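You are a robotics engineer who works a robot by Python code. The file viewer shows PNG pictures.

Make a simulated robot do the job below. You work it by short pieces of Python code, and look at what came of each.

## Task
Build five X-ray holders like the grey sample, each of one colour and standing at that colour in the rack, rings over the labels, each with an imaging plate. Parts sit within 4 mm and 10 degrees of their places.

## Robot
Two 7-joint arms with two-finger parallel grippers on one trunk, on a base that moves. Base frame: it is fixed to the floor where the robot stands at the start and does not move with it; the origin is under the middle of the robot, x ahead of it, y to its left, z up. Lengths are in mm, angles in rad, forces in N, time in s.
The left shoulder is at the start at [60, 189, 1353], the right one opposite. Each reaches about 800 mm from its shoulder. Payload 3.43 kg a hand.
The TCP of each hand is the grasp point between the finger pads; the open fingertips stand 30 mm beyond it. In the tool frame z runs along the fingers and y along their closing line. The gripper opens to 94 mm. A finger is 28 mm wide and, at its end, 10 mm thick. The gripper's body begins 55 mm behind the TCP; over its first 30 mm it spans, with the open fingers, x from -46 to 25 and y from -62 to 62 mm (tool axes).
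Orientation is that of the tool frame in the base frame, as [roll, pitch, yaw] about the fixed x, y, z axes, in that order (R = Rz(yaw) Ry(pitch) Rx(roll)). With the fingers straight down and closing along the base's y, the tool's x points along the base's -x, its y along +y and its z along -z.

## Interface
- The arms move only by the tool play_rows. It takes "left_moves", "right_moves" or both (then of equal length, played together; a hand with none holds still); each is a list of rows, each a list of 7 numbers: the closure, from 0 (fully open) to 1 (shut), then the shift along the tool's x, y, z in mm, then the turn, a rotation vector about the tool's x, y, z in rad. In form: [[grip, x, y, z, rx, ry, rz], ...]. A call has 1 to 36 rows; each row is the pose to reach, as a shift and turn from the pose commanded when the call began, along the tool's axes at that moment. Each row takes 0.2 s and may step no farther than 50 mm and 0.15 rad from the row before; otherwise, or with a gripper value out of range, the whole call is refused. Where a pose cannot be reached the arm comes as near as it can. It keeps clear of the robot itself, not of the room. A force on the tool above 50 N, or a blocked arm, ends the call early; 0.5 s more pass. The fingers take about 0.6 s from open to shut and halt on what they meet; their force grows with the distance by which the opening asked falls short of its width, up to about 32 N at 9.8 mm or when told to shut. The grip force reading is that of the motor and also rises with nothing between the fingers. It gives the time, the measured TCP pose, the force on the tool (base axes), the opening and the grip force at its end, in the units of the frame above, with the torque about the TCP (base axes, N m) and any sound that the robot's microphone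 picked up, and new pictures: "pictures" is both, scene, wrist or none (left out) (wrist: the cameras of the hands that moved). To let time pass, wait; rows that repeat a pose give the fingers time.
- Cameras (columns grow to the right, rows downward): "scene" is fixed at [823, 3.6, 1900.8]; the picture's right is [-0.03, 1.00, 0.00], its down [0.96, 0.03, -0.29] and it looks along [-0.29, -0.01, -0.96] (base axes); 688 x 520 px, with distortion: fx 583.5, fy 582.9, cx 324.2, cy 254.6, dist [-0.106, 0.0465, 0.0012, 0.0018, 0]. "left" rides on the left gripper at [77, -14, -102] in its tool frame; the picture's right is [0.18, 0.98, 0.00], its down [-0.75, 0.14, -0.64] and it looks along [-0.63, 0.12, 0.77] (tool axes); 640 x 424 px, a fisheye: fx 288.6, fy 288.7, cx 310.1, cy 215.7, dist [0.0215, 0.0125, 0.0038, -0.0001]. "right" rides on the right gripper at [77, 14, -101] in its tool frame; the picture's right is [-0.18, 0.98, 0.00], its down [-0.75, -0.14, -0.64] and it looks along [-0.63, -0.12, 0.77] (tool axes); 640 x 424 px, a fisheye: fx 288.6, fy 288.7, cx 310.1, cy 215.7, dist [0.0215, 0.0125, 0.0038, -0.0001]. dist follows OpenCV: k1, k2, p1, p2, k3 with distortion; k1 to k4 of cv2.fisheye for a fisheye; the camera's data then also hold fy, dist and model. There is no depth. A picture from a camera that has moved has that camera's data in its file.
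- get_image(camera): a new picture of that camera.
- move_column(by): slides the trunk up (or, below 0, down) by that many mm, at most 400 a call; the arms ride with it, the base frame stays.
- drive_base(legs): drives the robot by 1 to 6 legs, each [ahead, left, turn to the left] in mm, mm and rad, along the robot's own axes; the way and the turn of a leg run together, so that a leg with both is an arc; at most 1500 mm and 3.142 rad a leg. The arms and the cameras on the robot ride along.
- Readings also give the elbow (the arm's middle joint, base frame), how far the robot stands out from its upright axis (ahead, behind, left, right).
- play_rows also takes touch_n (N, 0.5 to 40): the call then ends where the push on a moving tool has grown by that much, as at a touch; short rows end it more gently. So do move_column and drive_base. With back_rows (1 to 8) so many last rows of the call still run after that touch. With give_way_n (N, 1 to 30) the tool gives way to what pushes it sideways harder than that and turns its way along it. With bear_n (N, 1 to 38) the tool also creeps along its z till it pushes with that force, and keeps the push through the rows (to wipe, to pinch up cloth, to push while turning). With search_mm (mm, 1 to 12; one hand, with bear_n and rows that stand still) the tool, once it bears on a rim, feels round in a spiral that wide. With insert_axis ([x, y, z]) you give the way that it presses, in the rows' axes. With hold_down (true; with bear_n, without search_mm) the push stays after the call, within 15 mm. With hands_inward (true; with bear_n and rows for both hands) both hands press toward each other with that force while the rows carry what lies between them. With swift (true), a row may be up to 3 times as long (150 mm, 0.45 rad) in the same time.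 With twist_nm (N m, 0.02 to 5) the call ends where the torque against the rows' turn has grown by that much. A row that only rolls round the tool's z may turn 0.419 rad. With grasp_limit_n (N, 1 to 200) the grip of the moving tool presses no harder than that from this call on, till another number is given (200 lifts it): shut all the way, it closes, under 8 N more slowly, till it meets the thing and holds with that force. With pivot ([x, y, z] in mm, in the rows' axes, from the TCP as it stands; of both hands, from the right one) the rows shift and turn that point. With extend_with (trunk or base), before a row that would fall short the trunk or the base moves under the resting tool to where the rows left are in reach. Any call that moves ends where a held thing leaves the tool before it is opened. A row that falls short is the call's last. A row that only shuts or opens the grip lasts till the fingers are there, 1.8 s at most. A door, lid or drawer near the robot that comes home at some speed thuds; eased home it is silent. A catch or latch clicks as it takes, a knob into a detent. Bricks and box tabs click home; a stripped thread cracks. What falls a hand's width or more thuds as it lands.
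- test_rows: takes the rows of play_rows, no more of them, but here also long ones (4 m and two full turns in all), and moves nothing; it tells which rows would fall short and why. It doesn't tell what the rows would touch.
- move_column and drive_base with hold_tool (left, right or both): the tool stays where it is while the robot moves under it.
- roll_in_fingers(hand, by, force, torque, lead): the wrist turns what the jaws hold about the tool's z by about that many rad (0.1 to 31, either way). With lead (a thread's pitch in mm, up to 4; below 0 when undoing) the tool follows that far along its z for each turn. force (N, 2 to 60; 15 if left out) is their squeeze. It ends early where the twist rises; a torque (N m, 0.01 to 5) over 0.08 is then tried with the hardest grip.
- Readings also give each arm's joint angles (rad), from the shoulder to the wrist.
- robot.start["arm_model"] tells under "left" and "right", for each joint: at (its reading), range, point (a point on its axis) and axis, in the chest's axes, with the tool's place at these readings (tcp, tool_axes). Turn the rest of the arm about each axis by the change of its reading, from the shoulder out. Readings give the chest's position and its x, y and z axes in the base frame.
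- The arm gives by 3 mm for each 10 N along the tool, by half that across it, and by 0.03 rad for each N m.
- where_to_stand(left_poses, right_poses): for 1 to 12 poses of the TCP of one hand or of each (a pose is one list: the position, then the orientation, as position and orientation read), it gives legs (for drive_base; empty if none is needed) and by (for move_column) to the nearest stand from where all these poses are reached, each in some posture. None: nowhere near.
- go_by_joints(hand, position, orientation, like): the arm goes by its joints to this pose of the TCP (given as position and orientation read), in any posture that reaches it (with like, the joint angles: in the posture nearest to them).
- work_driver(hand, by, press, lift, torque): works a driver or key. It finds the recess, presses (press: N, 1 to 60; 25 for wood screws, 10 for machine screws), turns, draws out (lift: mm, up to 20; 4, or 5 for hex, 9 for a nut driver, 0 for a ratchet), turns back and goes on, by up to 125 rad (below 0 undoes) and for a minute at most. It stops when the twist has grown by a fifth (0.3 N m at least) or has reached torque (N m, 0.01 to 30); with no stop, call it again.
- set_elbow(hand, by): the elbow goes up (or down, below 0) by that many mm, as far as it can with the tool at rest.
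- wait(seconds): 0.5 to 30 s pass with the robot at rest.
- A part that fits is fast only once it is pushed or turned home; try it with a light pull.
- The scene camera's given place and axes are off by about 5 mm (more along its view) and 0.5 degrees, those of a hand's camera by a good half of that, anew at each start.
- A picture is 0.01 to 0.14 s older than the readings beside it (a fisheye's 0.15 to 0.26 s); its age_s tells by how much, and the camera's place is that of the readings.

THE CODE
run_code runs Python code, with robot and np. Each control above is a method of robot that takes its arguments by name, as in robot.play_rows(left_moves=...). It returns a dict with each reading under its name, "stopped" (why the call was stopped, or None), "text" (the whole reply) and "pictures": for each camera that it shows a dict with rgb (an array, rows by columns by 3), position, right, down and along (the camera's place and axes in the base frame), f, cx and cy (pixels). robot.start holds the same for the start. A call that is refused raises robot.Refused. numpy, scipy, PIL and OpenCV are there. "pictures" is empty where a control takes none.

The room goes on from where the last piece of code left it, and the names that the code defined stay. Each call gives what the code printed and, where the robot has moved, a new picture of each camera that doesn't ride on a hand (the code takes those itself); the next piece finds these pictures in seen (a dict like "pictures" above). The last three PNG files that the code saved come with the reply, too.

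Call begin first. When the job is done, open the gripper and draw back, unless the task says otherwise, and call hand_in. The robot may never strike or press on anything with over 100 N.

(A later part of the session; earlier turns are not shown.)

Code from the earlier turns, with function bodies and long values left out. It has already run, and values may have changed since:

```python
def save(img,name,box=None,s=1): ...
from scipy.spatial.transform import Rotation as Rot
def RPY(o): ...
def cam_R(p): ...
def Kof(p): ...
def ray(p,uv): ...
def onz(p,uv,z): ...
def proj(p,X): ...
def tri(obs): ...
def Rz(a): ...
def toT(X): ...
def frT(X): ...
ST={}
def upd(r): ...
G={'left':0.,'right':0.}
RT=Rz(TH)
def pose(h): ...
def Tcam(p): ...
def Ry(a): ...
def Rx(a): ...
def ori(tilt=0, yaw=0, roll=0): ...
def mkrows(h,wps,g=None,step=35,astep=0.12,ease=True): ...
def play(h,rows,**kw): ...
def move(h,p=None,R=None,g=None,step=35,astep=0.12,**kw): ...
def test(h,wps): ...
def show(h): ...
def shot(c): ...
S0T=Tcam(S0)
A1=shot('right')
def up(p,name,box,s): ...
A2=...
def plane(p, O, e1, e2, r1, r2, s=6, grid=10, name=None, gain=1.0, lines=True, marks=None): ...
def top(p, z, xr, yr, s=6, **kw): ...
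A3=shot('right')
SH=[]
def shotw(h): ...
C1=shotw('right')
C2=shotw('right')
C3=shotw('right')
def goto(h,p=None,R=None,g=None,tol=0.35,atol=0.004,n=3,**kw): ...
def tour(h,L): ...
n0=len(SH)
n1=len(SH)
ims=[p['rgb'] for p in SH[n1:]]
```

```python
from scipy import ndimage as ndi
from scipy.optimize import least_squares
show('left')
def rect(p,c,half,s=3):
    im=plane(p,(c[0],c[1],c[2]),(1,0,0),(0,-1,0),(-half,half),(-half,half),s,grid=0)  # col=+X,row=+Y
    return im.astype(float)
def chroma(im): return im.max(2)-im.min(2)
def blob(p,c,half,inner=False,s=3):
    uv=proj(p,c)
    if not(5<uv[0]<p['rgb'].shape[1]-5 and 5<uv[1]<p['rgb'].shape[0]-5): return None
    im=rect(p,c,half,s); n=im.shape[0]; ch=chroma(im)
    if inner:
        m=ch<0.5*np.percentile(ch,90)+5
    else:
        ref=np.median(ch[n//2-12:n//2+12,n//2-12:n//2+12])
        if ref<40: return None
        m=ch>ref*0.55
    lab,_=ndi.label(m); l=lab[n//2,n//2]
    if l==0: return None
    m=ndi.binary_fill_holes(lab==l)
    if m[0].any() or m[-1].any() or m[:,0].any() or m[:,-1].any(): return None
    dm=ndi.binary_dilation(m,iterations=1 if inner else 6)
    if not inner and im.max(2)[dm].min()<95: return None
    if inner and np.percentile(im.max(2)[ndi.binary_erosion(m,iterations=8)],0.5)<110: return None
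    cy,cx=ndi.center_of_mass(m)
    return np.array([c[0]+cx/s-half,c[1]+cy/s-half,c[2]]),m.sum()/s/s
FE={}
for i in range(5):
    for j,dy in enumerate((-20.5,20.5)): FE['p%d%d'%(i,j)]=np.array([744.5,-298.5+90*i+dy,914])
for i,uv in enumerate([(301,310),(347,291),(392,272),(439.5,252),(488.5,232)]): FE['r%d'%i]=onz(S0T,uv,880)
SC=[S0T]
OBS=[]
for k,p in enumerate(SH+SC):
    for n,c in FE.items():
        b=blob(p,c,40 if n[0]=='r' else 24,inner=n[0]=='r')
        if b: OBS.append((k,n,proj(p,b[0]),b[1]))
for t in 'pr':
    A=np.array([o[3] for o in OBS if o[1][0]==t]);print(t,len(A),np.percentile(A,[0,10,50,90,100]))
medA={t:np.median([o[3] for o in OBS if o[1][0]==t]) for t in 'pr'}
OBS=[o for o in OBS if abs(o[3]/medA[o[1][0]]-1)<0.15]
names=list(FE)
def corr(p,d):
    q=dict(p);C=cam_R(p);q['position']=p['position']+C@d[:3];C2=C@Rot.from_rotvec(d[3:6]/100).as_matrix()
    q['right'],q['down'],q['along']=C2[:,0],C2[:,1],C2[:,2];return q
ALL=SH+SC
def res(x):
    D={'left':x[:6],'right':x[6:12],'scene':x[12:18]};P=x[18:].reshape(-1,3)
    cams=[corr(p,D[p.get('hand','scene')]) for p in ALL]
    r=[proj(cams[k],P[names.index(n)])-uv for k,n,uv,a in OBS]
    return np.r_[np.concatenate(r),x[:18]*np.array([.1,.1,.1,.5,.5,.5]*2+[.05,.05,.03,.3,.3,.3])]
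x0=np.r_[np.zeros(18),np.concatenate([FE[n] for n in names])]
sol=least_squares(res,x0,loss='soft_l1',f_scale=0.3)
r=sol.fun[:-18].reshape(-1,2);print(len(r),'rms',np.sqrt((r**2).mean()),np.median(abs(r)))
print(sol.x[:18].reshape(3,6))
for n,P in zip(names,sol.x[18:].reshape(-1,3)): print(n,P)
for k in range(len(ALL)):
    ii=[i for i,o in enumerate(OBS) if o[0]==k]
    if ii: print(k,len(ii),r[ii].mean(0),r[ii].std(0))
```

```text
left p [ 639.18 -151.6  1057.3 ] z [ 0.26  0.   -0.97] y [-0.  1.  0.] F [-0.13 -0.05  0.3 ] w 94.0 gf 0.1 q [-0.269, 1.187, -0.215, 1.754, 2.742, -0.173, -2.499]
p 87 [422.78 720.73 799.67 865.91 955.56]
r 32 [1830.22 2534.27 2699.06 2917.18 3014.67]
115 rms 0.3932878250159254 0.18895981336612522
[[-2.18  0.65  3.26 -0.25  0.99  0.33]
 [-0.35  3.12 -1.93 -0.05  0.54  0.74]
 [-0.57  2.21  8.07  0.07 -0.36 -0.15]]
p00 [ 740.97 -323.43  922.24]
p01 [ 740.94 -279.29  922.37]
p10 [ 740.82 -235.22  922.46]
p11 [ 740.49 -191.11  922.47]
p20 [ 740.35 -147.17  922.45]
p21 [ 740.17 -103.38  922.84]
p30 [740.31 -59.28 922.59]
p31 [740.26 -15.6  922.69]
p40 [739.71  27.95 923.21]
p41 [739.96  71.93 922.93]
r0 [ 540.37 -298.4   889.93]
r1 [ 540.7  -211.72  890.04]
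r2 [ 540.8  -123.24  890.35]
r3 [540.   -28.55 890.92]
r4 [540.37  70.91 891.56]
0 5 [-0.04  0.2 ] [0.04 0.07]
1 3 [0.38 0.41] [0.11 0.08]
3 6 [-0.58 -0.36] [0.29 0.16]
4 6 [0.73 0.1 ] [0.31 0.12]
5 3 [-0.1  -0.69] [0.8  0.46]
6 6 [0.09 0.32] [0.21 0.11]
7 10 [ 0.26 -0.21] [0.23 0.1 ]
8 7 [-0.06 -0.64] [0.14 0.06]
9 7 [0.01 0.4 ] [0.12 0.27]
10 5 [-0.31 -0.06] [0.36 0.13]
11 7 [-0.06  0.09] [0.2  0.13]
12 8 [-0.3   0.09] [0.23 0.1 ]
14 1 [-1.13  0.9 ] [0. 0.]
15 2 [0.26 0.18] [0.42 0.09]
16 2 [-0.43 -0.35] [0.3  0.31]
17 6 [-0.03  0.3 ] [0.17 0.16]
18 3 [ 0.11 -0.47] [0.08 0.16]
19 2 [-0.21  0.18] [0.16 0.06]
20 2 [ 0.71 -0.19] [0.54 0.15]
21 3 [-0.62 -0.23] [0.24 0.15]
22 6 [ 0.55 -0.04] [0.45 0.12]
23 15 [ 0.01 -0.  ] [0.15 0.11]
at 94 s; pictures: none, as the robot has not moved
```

```python
def blob(p,c,half,inner=False,s=3):
    uv=proj(p,c)
    if not(5<uv[0]<p['rgb'].shape[1]-5 and 5<uv[1]<p['rgb'].shape[0]-5): return None
    im=rect(p,c,half,s); n=im.shape[0]; ch=chroma(im)
    if inner:
        m=ch<0.5*(np.percentile(ch,90)+np.median(ch[n//2-12:n//2+12,n//2-12:n//2+12]))
    else:
        ref=np.median(ch[n//2-12:n//2+12,n//2-12:n//2+12])
        if ref<30: return None
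        m=ch>ref*0.55
    lab,_=ndi.label(m); l=lab[n//2,n//2]
    if l==0: return None
    m=ndi.binary_fill_holes(lab==l)
    if m[0].any() or m[-1].any() or m[:,0].any() or m[:,-1].any(): return None
    dm=ndi.binary_dilation(m,iterations=1 if inner else 6)
    if not inner and im.max(2)[dm].min()<75: return None
    if inner and np.percentile(im.max(2)[ndi.binary_erosion(m,iterations=14)],0.5)<85: return None
    cy,cx=ndi.center_of_mass(m)
    return np.array([c[0]+cx/s-half,c[1]+cy/s-half,c[2]]),m.sum()/s/s
def BA(x,views):
    D={'left':x[:6],'right':x[6:12],'scene':x[12:18]};P=x[18:18+3*len(names)].reshape(-1,3)
    OBS=[]
    for k,p in enumerate(views):
        q=corr(p,D[p.get('hand','scene')])
        for n,c in zip(names,P):
            b=blob(q,c,40 if n[0]=='r' else 22,inner=n[0]=='r')
            if b: OBS.append((k,n,proj(q,b[0]),b[1]))
    medA={t:np.median([o[3] for o in OBS if o[1][0]==t]) for t in 'pr'}
    OBS=[o for o in OBS if abs(o[3]/medA[o[1][0]]-1)<0.15]
    nv=len(views);nP=3*len(names)
    by=[([names.index(o[1]) for o in OBS if o[0]==k],np.array([o[2] for o in OBS if o[0]==k])) for k in range(nv)]
    def res(x):
        D={'left':x[:6],'right':x[6:12],'scene':x[12:18]};P=x[18:18+nP].reshape(-1,3);V=x[18+nP:].reshape(-1,6)
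        r=[(proj(corr(p,D[p.get('hand','scene')]+V[k]),P[by[k][0]]).reshape(-1,2)-by[k][1]).ravel()/0.2 for k,p in enumerate(views) if len(by[k][0])]
        return np.r_[np.concatenate(r),x[:18]/np.array([2.5,2.5,2.5,.5,.5,.5]*2+[5,5,8,.9,.9,.9]),(V/np.array([.2,.2,.2,.12,.12,.12])).ravel()]
    sol=least_squares(res,np.r_[x[:18+nP],np.zeros(6*nv)],loss='soft_l1',f_scale=1.5)
    r=sol.fun[:2*len(OBS)]*.2;print(len(OBS),'rms',np.sqrt((r**2).mean()),[len(b[0]) for b in by],medA)
    cov=np.linalg.inv(sol.jac.T@sol.jac);sd=np.sqrt(np.diag(cov))
    print(sol.x[:18].reshape(3,6));print(sd[:18].reshape(3,6))
    for n,P,s_ in zip(names,sol.x[18:].reshape(-1,3),sd[18:].reshape(-1,3)): print(n,P,s_)
    print('view rms',np.sqrt((sol.x[18+nP:].reshape(-1,6)**2).mean(0)))
    return sol.x[:18+nP]
XC=BA(sol.x,SH+SC)
```

```text
157 rms 0.2044458476523302 [7, 4, 0, 6, 6, 4, 6, 11, 8, 8, 5, 8, 7, 4, 1, 5, 4, 8, 10, 8, 7, 7, 8, 15] {'p': np.float64(750.5555555555554), 'r': np.float64(2582.166666666667)}
[[ 0.92 -0.99  3.78 -0.4   0.1   0.03]
 [ 0.79  1.68 -2.08 -0.3   0.34  0.56]
 [-0.96  3.08 12.99  0.2  -0.23 -0.04]]
[[0.39 0.6  0.42 0.12 0.11 0.11]
 [0.36 0.63 0.42 0.11 0.11 0.11]
 [2.64 2.89 1.26 0.3  0.28 0.17]]
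p00 [ 739.55 -322.13  922.63] [0.43 0.37 0.81]
p01 [ 739.42 -278.24  922.66] [0.4  0.32 0.8 ]
p10 [ 739.28 -234.45  922.65] [0.37 0.29 0.77]
p11 [ 739.29 -190.69  922.47] [0.35 0.27 0.75]
p20 [ 739.12 -146.9   922.39] [0.35 0.27 0.75]
p21 [ 738.93 -103.37  922.42] [0.35 0.29 0.75]
p30 [739.2  -59.44 922.06] [0.37 0.31 0.75]
p31 [739.12 -15.74 922.01] [0.38 0.33 0.75]
p40 [738.97  28.04 921.99] [0.41 0.37 0.76]
p41 [739.05  72.01 921.75] [0.45 0.43 0.79]
r0 [ 539.8  -297.69  889.81] [0.34 0.3  0.83]
r1 [ 540.04 -210.52  889.49] [0.33 0.29 0.78]
r2 [ 540.16 -122.47  889.25] [0.32 0.3  0.79]
r3 [539.44 -28.12 889.39] [0.34 0.33 0.8 ]
r4 [539.95  71.73 889.38] [0.38 0.41 0.83]
view rms [0.21 0.11 0.28 0.11 0.13 0.06]
at 94 s; pictures: none, as the robot has not moved
```

```python
CAL={'left':XC[:6].copy(),'right':XC[6:12].copy(),'scene':XC[12:18].copy()}
def cc(p,h=None): return corr(p,CAL[h or p.get('hand','scene')])
def look(h,settle=0.5):
    if settle: upd(robot.wait(seconds=settle))
    if h=='scene': return cc(shot('scene'),'scene')
    return cc(shotw(h))
def joints_to(h,p,R,like=None):
    o=Rot.from_matrix(RT@R).as_euler('xyz')
    kw={} if like is None else {'like':[float(v) for v in like]}
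    r=upd(robot.go_by_joints(hand=h,position=[float(v) for v in frT(p)],orientation=[float(v) for v in o],**kw))
    if r['stopped']: print('STOPPED',r['stopped'])
    return r
move('left',(600,-120,1130),ori(15))
joints_to('left',(480,0,1150),ori(0),like=[0,0.4,0.3,2.0,0,0.4,0]); show('left')
move('right',(480,-240,1000),ori(0,0),g=1)
goto('right',(480,-240,935),ori(0,0))
show('right')
r=move('right',(480,-240,895),ori(0,0),step=2,touch_n=3); print(r['text']); show('right')
```

```text
left p [ 479.42    0.73 1150.6 ] z [ 0. -0. -1.] y [-0.  1. -0.] F [ 0.61  0.38 -0.1 ] w 94.0 gf 0.0 q [0.113, 0.543, 0.101, 2.189, 0.0, 0.307, -0.124]
right p [ 480.19 -241.7   936.3 ] z [ 0.  0. -1.] y [-0.  1.  0.] F [ 0.04  0.09 -1.5 ] w 0.2 gf 24.4 q [-0.494, 0.967, 0.656, 1.382, 0.016, 0.133, 0.49]
STOPPED stopped in row 14 (right hand): the force on the tool changed by as much as was asked; the commanded pose now lies on the row's line, as far along as the tool got
time: 107.4
left_position: [435.0, 200.7, 1149.9]
left_orientation: [-3.141, 0.001, -2.713]
left_wrist_force: [-0.2, -0.5, -0.9]
left_torque: [0.01, 0.02, 0.0]
left_gripper_width: 94.0
left_gripper_force: 0.0
left_joint angles: [0.112, 0.534, 0.101, 2.189, -0.002, 0.316, -0.122]
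left_elbow: [331.8, 138.3, 1602.3]
right_position: [536.0, -18.8, 914.5]
right_orientation: [3.139, 0.001, -2.713]
right_wrist_force: [0.7, 0.0, 0.6]
right_torque: [0.02, 0.0, 0.0]
right_gripper_width: 0.2
right_gripper_force: 24.2
right_joint angles: [-0.497, 1.044, 0.649, 1.321, 0.017, 0.124, 0.492]
right_elbow: [493.1, -79.0, 1384.2]
right joints allow a turn about the tool's z of: [2.443, -3.491]
trunk travel left (down, up): [-930.0, 60.0]
robot x, y, heading: [185.4, -163.6, 0.442]
stands out: [427.0, 253.0, 288.0, 277.0]
chest position: [190.1, -163.3, 1357.9]
chest axes: [[0.9046, 0.4262, -0.002], [-0.4262, 0.9047, -0.0008], [0.0015, 0.0016, 1.0]]
stopped in row 14 (right hand): the force on the tool changed by as much as was asked; the commanded pose now lies on the row's line, as far along as the tool got
right p [ 479.76 -239.74  914.5 ] z [ 0.  0. -1.] y [-0.  1.  0.] F [ 0.64 -0.29  0.6 ] w 0.2 gf 24.2 q [-0.497, 1.044, 0.649, 1.321, 0.017, 0.124, 0.492]
at 107 s; pictures: scene
```

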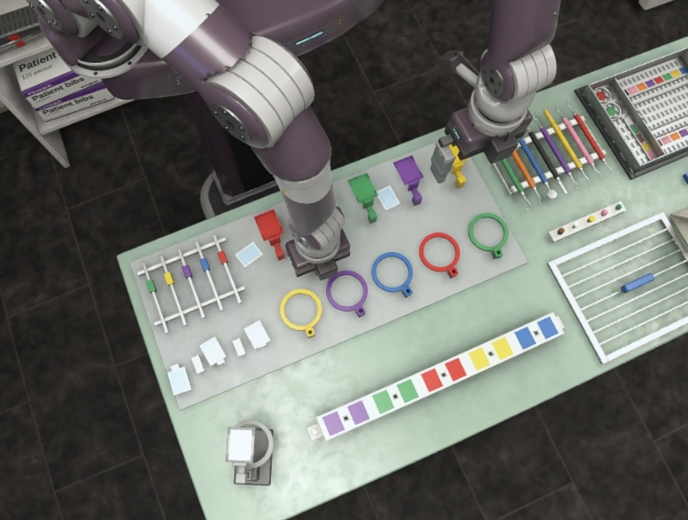

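```python
def rel(h,d,g=None,n=1,hold=2,rot=None,**kw):
    p0,R0=pose(h); g=G[h] if g is None else g
    dd=R0.T@np.asarray(d,float); rv=np.zeros(3) if rot is None else R0.T@np.asarray(rot,float)
    rows=[[g]+list(dd*(i+1)/n)+list(rv*(i+1)/n) for i in range(n)]; rows+=[rows[-1]]*hold
    return play(h,[[float(v) for v in r] for r in rows],**kw)
def F(h): return toT(ST[h+'_wrist_force'])
for i in range(5):
    rel('right',(0,0,-0.6),hold=4); print(pose('right')[0],F('right'))
    if F('right')[2]>6: break
rel('right',(0,0,20),n=2)
print(test('left',[((480,-90,1000),ori(40,-90))]))
```

```text
[ 478.76 -240.5   914.2 ] [-0.94  1.31  1.8 ]
[ 478.76 -240.5   914.2 ] [-1.48  1.34  5.4 ]
[ 478.76 -240.5   914.2 ] [-1.36  0.62  5.4 ]
[ 478.76 -240.5   914.2 ] [-2.75  0.48  8.5 ]
every row is in reach
at 113 s; pictures: scene
```

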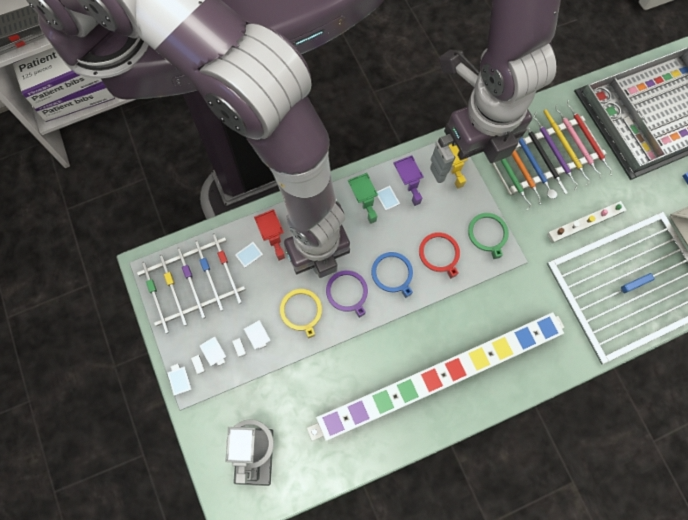

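```python
goto('right',(520,-240,990),ori(0,0),g=0.7)
move('left',(520,-60,1080),ori(20,-60))
move('left',(520,-140,990),ori(40,-90)); show('left')
D1=look('left'); show('right')
pr,Rr=pose('right')
save(D1['rgb'],'a.png',s=2)
w=ST['right_gripper_width']
plane(D1,pr+Rr[:,1]*(w/2+5),-Rr[:,0],-Rr[:,2],(-50,50),(-45,60),8,grid=5,name='b.png',gain=1.6);
```

```text
left p [ 521.1  -140.55  988.  ] z [ 0.   -0.65 -0.76] y [ 1.   -0.    0.01] F [0.39 0.37 0.8 ] w 94.0 gf 0.1 q [0.072, 0.724, 1.173, 0.932, 1.157, 0.777, -2.702]
right p [ 522.   -239.68  989.1 ] z [ 0. -0. -1.] y [ 0.  1. -0.] F [0.57 0.29 0.8 ] w 28.1 gf 0.1 q [-0.452, 0.873, 0.581, 1.389, -0.016, 0.293, 0.478]
at 122 s; pictures: scene, a.png, b.png
```

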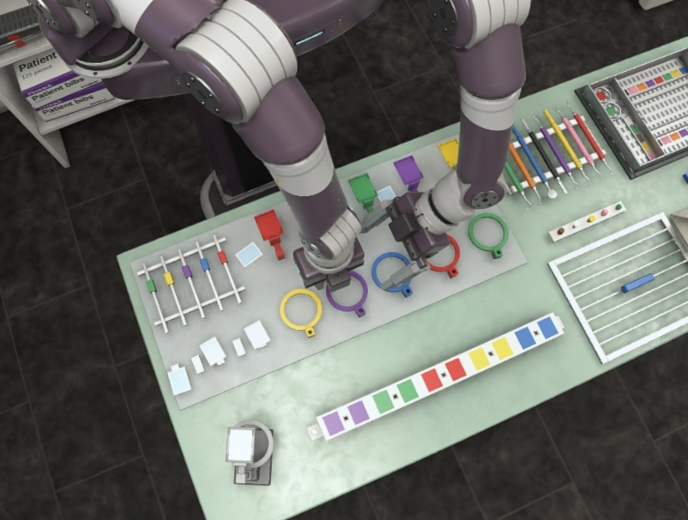

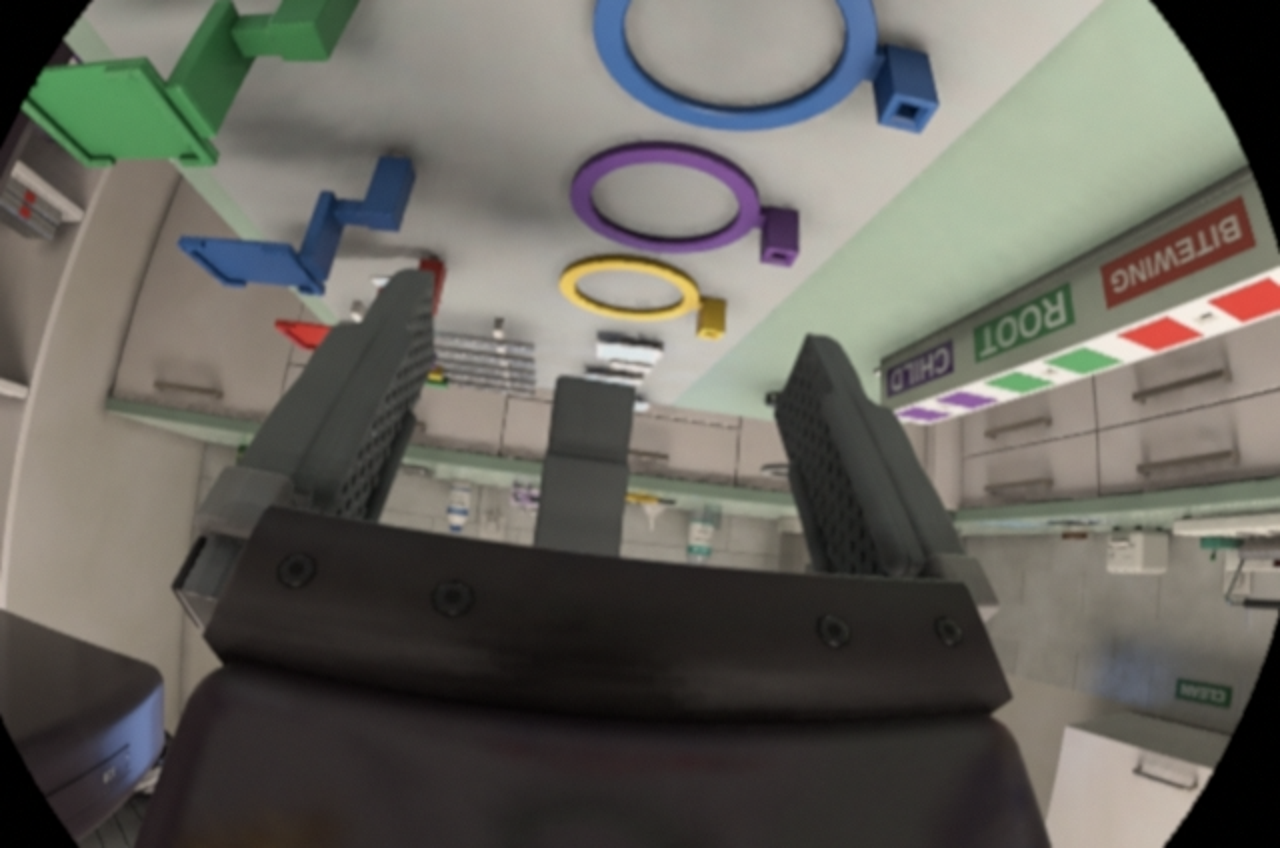

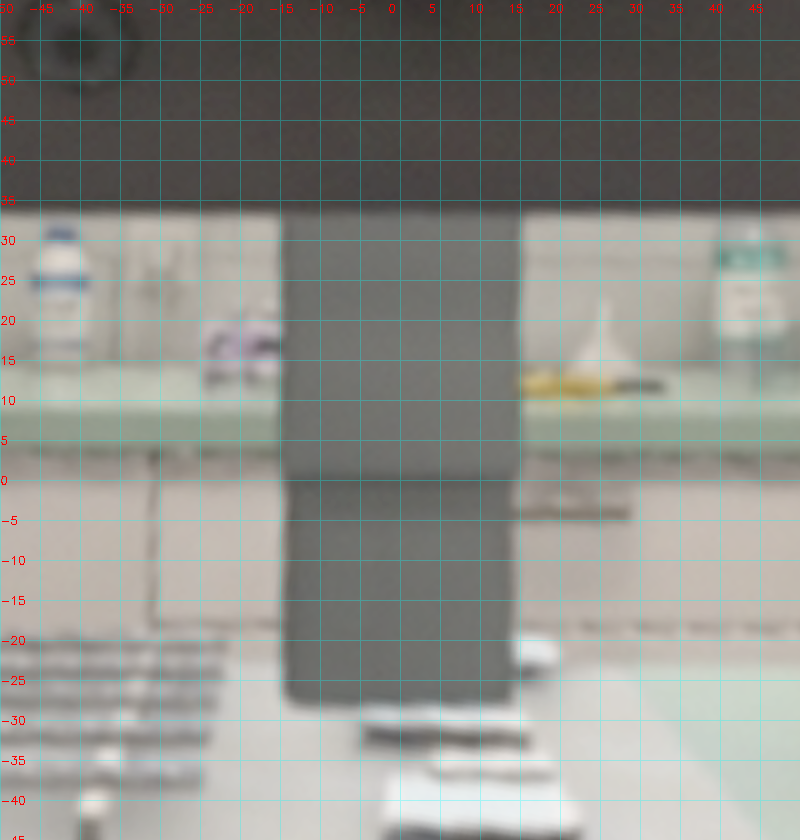

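```python
move('left',(500,-20,1100),ori(10,-30)); move('left',(450,20,1130),ori(0,0)); show('left')
c1,c2,c3=cc(C1),cc(C2),cc(C3)
# red rod tips and plate corners
print('red far tip top',tri([(c1,(779/2,313/2)),(c2,(465/2,377/2)),(c3,(410/2,280/2))]))
print('red near tip',tri([(c2,(347/2,122/2)),(c3,(760/2,110/2))]))
print('plate c',tri([(c1,(841/2,144/2)),(c2,(487/2,249/2)),(c3,(583/2,226/2))]))
print('plate c',tri([(c1,(933/2,114/2)),(c2,(566/2,210/2)),(c3,(654/2,265/2))]))
print('plate c',tri([(c1,(915/2,38/2)),(c2,(530/2,153/2)),(c3,(711/2,231/2))]))
top(c1,900,(330,500),(-550,-320),6,name='a.png');
plane(c3,(0,-382,0),(1,0,0),(0,0,1),(330,490),(875,925),8,grid=5,name='b.png');
```

```text
left p [ 451.31   19.83 1129.8 ] z [-0. -0. -1.] y [ 0.  1. -0.] F [-0.02 -0.76  0.1 ] w 94.0 gf 0.1 q [0.185, 0.744, -0.183, 2.429, 0.009, 0.152, -0.206]
red far tip top (array([ 485.9 , -390.3 ,  904.18]), [array([ 1.3, -2.1]), array([-0.1, -0.6]), array([-3. ,  1.4])])
red near tip (array([ 350.51, -389.29,  902.16]), [array([-1.3, -2.5]), array([-3.2,  2. ])])
plate c (array([ 426.98, -360.05,  889.4 ]), [array([ 0.6, -1.6]), array([-0.3, -1.3]), array([-2.8,  1.4])])
plate c (array([ 416.77, -322.15,  889.27]), [array([ 1. , -2.4]), array([-0.3, -1.3]), array([-3.3,  1.2])])
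plate c (array([ 388.25, -329.7 ,  889.32]), [array([ 0.5, -2.5]), array([-0.3, -1.6]), array([-3.7,  1.4])])
at 126 s; pictures: scene, a.png, b.png
```

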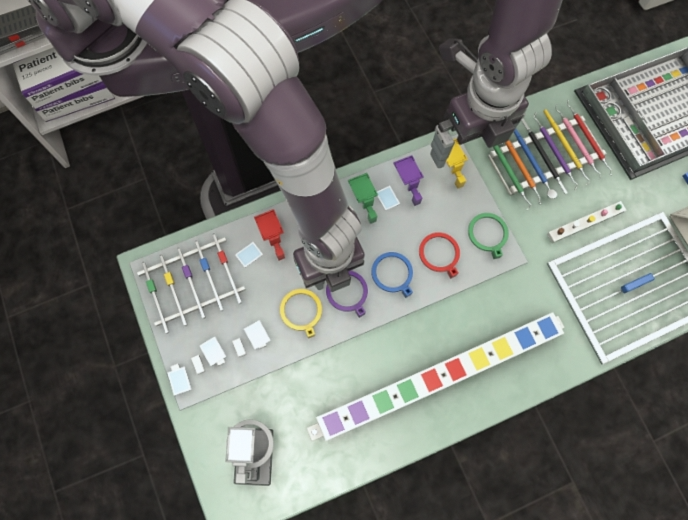

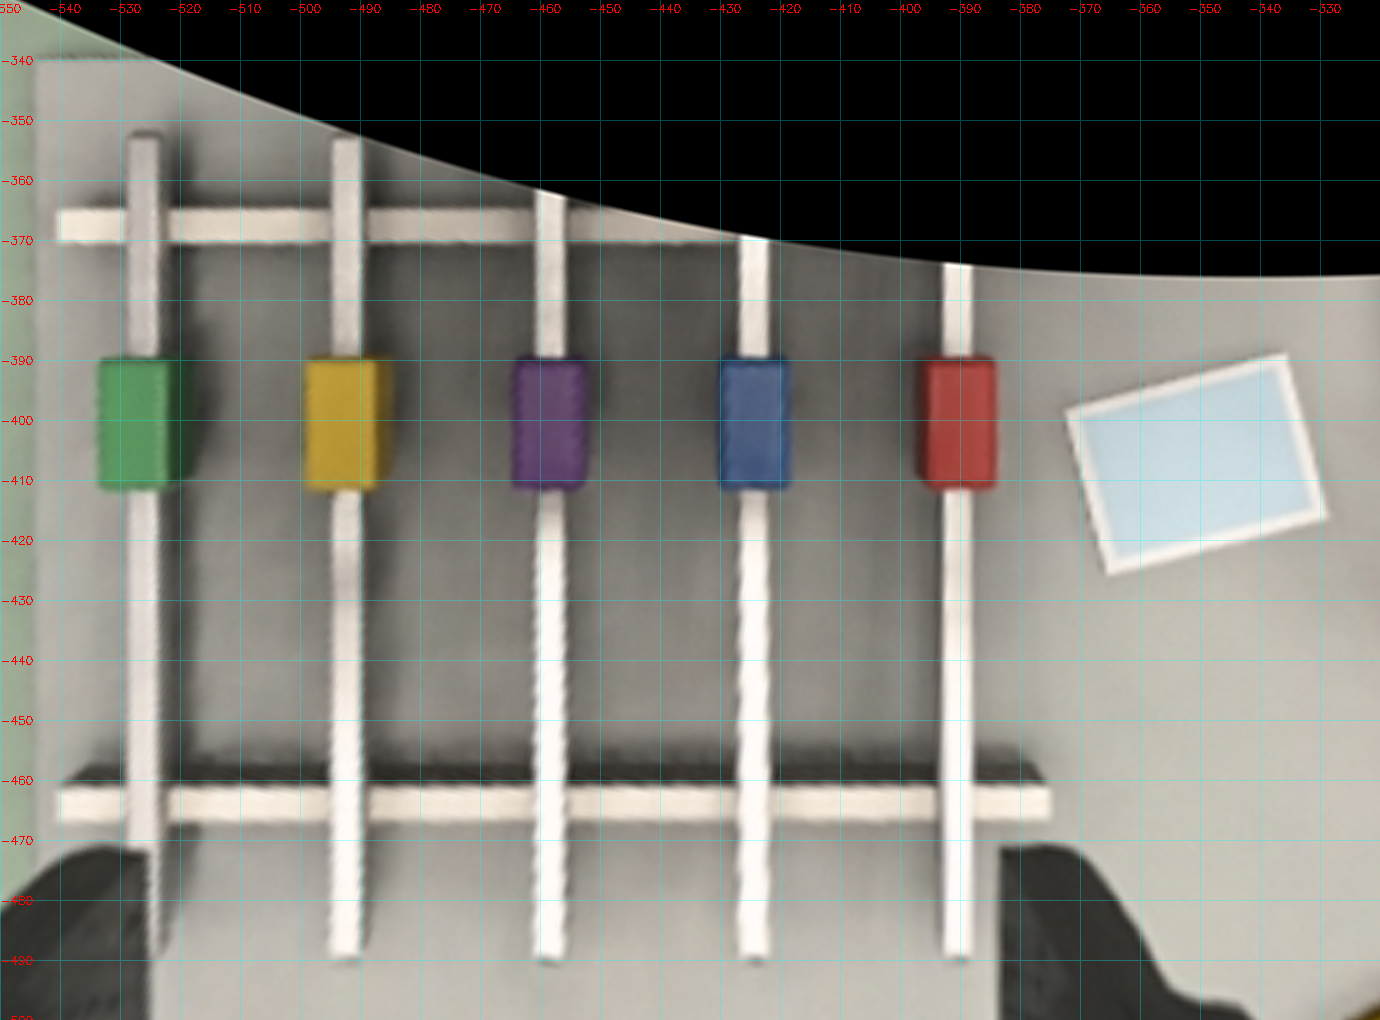

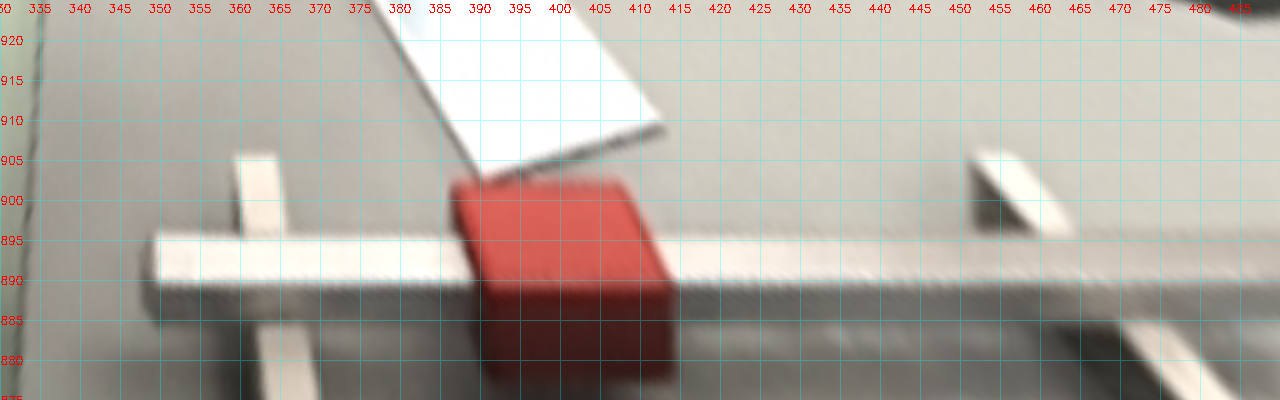

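```python
n2=len(SH)
move('right',(520,-240,990),ori(0,0),g=0)
tour('right',[((600,-250,960),ori(0,0)),((560,-230,990),ori(10,70)),((520,-250,980),ori(30,70)),((620,-250,1010),ori(0,-60)),((640,-230,1010),ori(0,0)),((700,-240,985),ori(10,0))])
show('right')
ims=[p['rgb'] for p in SH[n2:]]
while len(ims)%3: ims.append(ims[0]*0)
save(np.vstack([np.hstack(ims[i:i+3]) for i in range(0,len(ims),3)]),'a.png')
XC=BA(XC,SH+SC)
```

```text
(620, -250, 1010) right hand would fall short: row 1 (row 1: the arm can't take that pose from this posture; short by 36.0 mm and 0.803 rad; another posture of the arm reaches the last pose; with extend_with the robot looks for a place from which the rows are in reach)
right p [ 700.68 -239.6   985.1 ] z [ 0.17 -0.   -0.99] y [ 0.  1. -0.] F [-0.07  0.58 -0.2 ] w 93.8 gf 0.1 q [-0.326, 1.573, -0.204, 1.031, -0.105, 0.578, 0.422]
194 rms 0.20728613750534153 [7, 4, 0, 6, 6, 4, 6, 11, 8, 8, 5, 8, 7, 4, 1, 5, 4, 8, 11, 8, 7, 7, 8, 4, 5, 4, 10, 7, 6, 15] {'p': np.float64(743.2222222222222), 'r': np.float64(2576.8333333333335)}
[[ 1.18 -2.4   4.07 -0.39  0.15  0.18]
 [-0.29  0.35 -1.55 -0.17  0.48  0.71]
 [-1.26  4.34 11.21  0.35 -0.26  0.01]]
[[0.31 0.46 0.29 0.11 0.1  0.08]
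 [0.22 0.43 0.29 0.09 0.09 0.08]
 [2.6  2.92 1.19 0.3  0.28 0.17]]
p00 [ 739.3  -322.67  920.5 ] [0.31 0.27 0.51]
p01 [ 739.37 -278.78  920.4 ] [0.28 0.25 0.5 ]
p10 [ 739.31 -234.91  920.4 ] [0.27 0.23 0.49]
p11 [ 739.4  -190.99  920.26] [0.26 0.23 0.49]
p20 [ 739.19 -147.02  920.3 ] [0.26 0.23 0.48]
p21 [ 739.   -103.31  920.4 ] [0.28 0.26 0.51]
p30 [739.28 -59.21 920.09] [0.29 0.27 0.51]
p31 [739.19 -15.38 920.14] [0.31 0.29 0.52]
p40 [739.07  28.58 920.21] [0.34 0.33 0.54]
p41 [739.04  72.54 920.18] [0.38 0.39 0.57]
r0 [ 538.93 -298.14  887.73] [0.22 0.22 0.52]
r1 [ 539.2  -210.71  887.45] [0.21 0.21 0.5 ]
r2 [ 539.39 -122.36  887.44] [0.23 0.23 0.53]
r3 [538.73 -27.77 887.72] [0.26 0.27 0.55]
r4 [539.28  72.29 887.94] [0.31 0.35 0.6 ]
view rms [0.23 0.13 0.34 0.1  0.15 0.06]
at 142 s; pictures: scene, a.png
```

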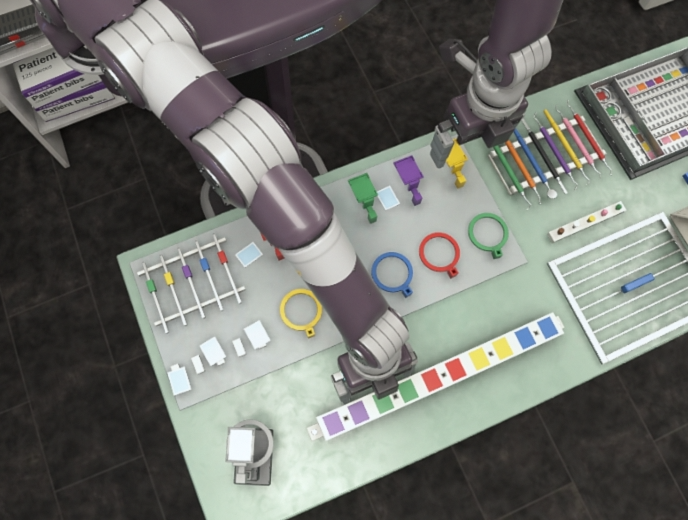

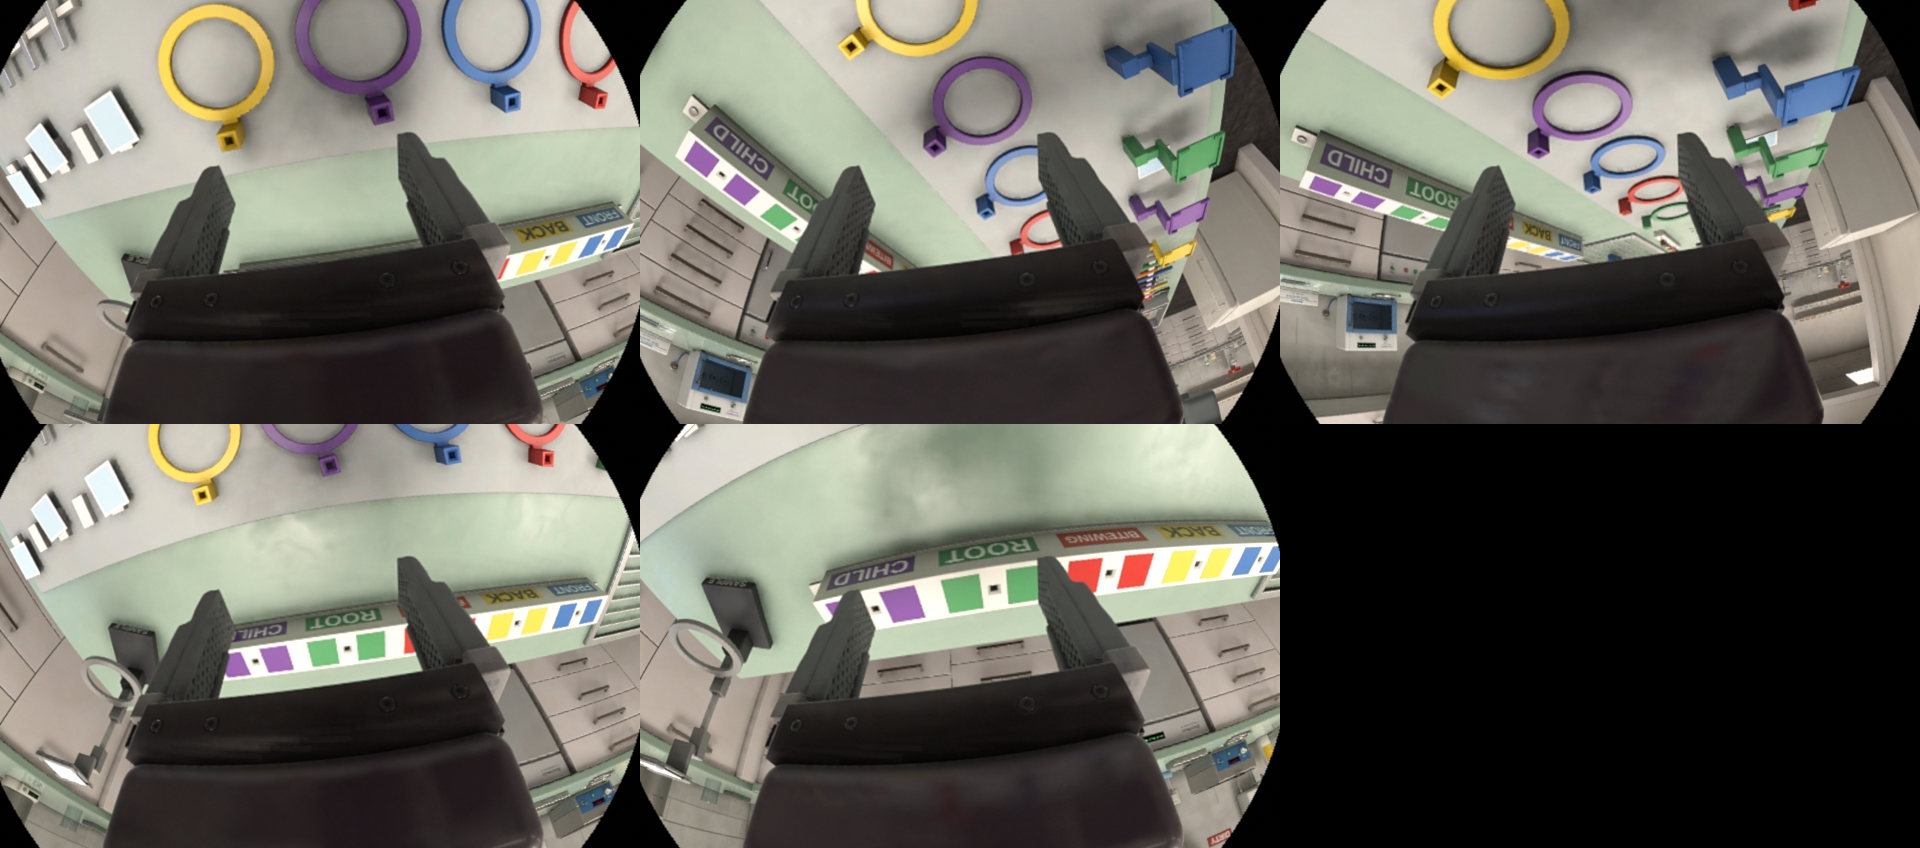

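```python
import inspect
VS=np.array([.5,.5,.5,.15,.15,.15])
def BA(x,views):
    D={'left':x[:6],'right':x[6:12],'scene':x[12:18]};P=x[18:18+3*len(names)].reshape(-1,3)
    OBS=[]
    for k,p in enumerate(views):
        q=corr(p,D[p.get('hand','scene')])
        for n,c in zip(names,P):
            b=blob(q,c,40 if n[0]=='r' else 22,inner=n[0]=='r')
            if b: OBS.append((k,n,proj(q,b[0]),b[1]))
    medA={t:np.median([o[3] for o in OBS if o[1][0]==t]) for t in 'pr'}
    OBS=[o for o in OBS if abs(o[3]/medA[o[1][0]]-1)<0.15]
    nv=len(views);nP=3*len(names)
    by=[([names.index(o[1]) for o in OBS if o[0]==k],np.array([o[2] for o in OBS if o[0]==k])) for k in range(nv)]
    def res(x):
        D={'left':x[:6],'right':x[6:12],'scene':x[12:18]};P=x[18:18+nP].reshape(-1,3);V=x[18+nP:].reshape(-1,6)
        r=[(proj(corr(p,D[p.get('hand','scene')]+V[k]),P[by[k][0]]).reshape(-1,2)-by[k][1]).ravel()/0.2 for k,p in enumerate(views) if len(by[k][0])]
        return np.r_[np.concatenate(r),x[:18]/np.array([2.5,2.5,2.5,.5,.5,.5]*2+[5,5,8,.9,.9,.9]),(V/VS).ravel()]
    sol=least_squares(res,np.r_[x[:18+nP],np.zeros(6*nv)],loss='soft_l1',f_scale=2.5)
    r=sol.fun[:2*len(OBS)]*.2;print(len(OBS),'rms',np.sqrt((r**2).mean()))
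    cov=np.linalg.inv(sol.jac.T@sol.jac);sd=np.sqrt(np.diag(cov))
    print(sol.x[:18].reshape(3,6));print(sd[:18].reshape(3,6))
    for n,P,s_ in zip(names,sol.x[18:].reshape(-1,3),sd[18:].reshape(-1,3)): print(n,P,s_)
    print('view rms',np.sqrt((sol.x[18+nP:].reshape(-1,6)**2).mean(0)))
    return sol.x[:18+nP]
XC=BA(XC,SH+SC)
CAL={'left':XC[:6].copy(),'right':XC[6:12].copy(),'scene':XC[12:18].copy()}
PF=XC[18:].reshape(-1,3)
HOLE={c:(PF[2*i]+PF[2*i+1])/2 for i,c in enumerate(['purple','green','red','yellow','blue'])};print(HOLE)
a=top(cc(SH[-1]),920.3,(720,760),(-235,-190),14,grid=5)
b=top(cc(SH[n2]),906,(565,605),(-315,-270),14,grid=5)
save(np.hstack([a,b]),'a.png')
c1,c2,c3=cc(C1),cc(C2),cc(C3)
print('plate c',tri([(c1,(841/2,144/2)),(c2,(487/2,249/2)),(c3,(583/2,226/2))]))
print('plate c',tri([(c1,(933/2,114/2)),(c2,(566/2,210/2)),(c3,(654/2,265/2))]))
```

```text
193 rms 0.16124373438710946
[[ 1.15 -2.14  3.98 -0.36  0.1   0.24]
 [-0.18  0.5  -1.83 -0.15  0.39  0.73]
 [-1.23  3.98 11.16  0.33 -0.25  0.08]]
[[0.38 0.61 0.41 0.11 0.11 0.1 ]
 [0.31 0.57 0.42 0.09 0.1  0.09]
 [2.61 2.83 1.45 0.31 0.29 0.2 ]]
p00 [ 739.08 -322.75  920.7 ] [0.39 0.37 0.7 ]
p01 [ 739.25 -278.88  920.58] [0.36 0.34 0.69]
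p10 [ 739.17 -235.01  920.61] [0.34 0.32 0.68]
p11 [ 739.16 -191.05  920.58] [0.34 0.31 0.68]
p20 [ 739.04 -147.14  920.57] [0.34 0.31 0.67]
p21 [ 738.95 -103.41  920.59] [0.36 0.33 0.69]
p30 [739.33 -59.28 920.26] [0.37 0.35 0.69]
p31 [739.19 -15.55 920.36] [0.39 0.38 0.7 ]
p40 [739.09  28.36 920.42] [0.43 0.42 0.72]
p41 [739.13  72.33 920.33] [0.46 0.47 0.74]
r0 [ 538.79 -298.2   887.84] [0.29 0.3  0.72]
r1 [ 539.13 -210.65  887.64] [0.28 0.28 0.69]
r2 [ 539.36 -122.34  887.67] [0.29 0.3  0.71]
r3 [538.79 -27.73 887.92] [0.32 0.34 0.73]
r4 [539.38  72.38 888.09] [0.39 0.43 0.78]
view rms [0.44 0.28 0.5  0.06 0.11 0.06]
{'purple': array([ 739.16, -300.82,  920.64]), 'green': array([ 739.17, -213.03,  920.6 ]), 'red': array([ 738.99, -125.27,  920.58]), 'yellow': array([739.26, -37.41, 920.31]), 'blue': array([739.11,  50.35, 920.37])}
plate c (array([ 426.48, -360.59,  887.85]), [array([ 0.3, -1. ]), array([-0.1, -0.9]), array([-1.8,  1. ])])
plate c (array([ 416.3 , -322.6 ,  887.72]), [array([ 0.5, -1.8]), array([-0.1, -0.8]), array([-2.4,  0.9])])
at 142 s; pictures: a.png
```

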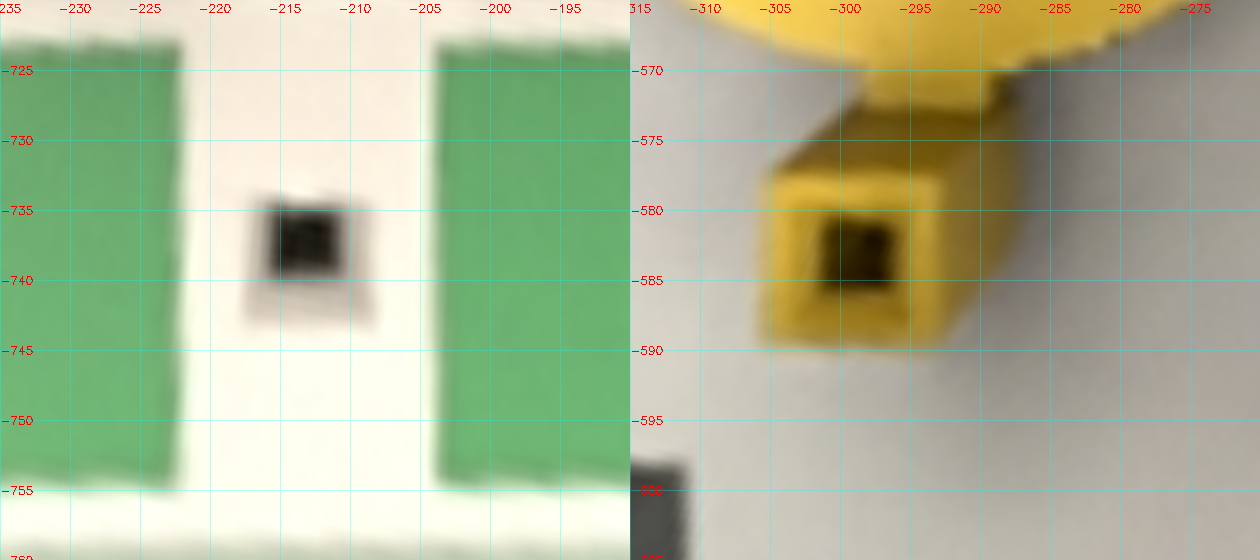

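```python
a1,a2,a3=[cc(p,'right') for p in (A1,A2,A3)]; s0=cc(S0T,'scene')
X,e=tri([(a1,(646/2,279/2)),(a2,(656/2,372/2))]);print(X,e)
Xp,e=tri([(s0,(190+302/6,390+331/6)),(a1,(718/2,404/2))]);print('plate',Xp,e)
Xr,e=tri([(s0,(190+352/6,390+322/6)),(a1,(675/2,193/2)),(a3,(739/2,200/2))]);print('ring',Xr,e)
d=X-Xr;d[2]=0;print(np.linalg.norm(d));d/=np.linalg.norm(d);nrm=np.array([d[1],-d[0],0])
O=np.array([X[0],X[1],0])+nrm*6
save(np.hstack([plane(p,O,d,(0,0,1),(-35,20),(880,1070),7,grid=5) for p in (a2,a3)]),'a.png')
move('right',(600,-280,1030),ori(0,0))
move('right',(420,-440,990),ori(0,0)); E1=look('right')
move('right',(430,-460,960),ori(25,80)); E2=look('right'); show('right')
save(E1['rgb'],'b.png',s=2);save(E2['rgb'],'c.png',s=2)
```

```text
[ 759.63 -474.47  964.44] [array([0., 0.]), array([-0., -0.])]
plate [ 718.45 -454.02 1052.96] [array([ 0.4, -0.3]), array([-0.9,  0.3])]
ring [ 716.72 -455.26  947.89] [array([ 0.5, -0.7]), array([-1.6, -1.6]), array([-1.2,  2.2])]
47.01649012730318
off target right [-2.62 -2.13 -1.1 ] 0.004412571458480675
right p [ 430.06 -460.77  959.5 ] z [ 0.07  0.42 -0.91] y [-0.99  0.17  0.01] F [ 0.22  0.23 -0.9 ] w 93.8 gf 0.0 q [0.49, 1.21, 0.183, 1.979, -1.375, -0.424, -0.548]
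at 151 s; pictures: scene, a.png, b.png, c.png
```

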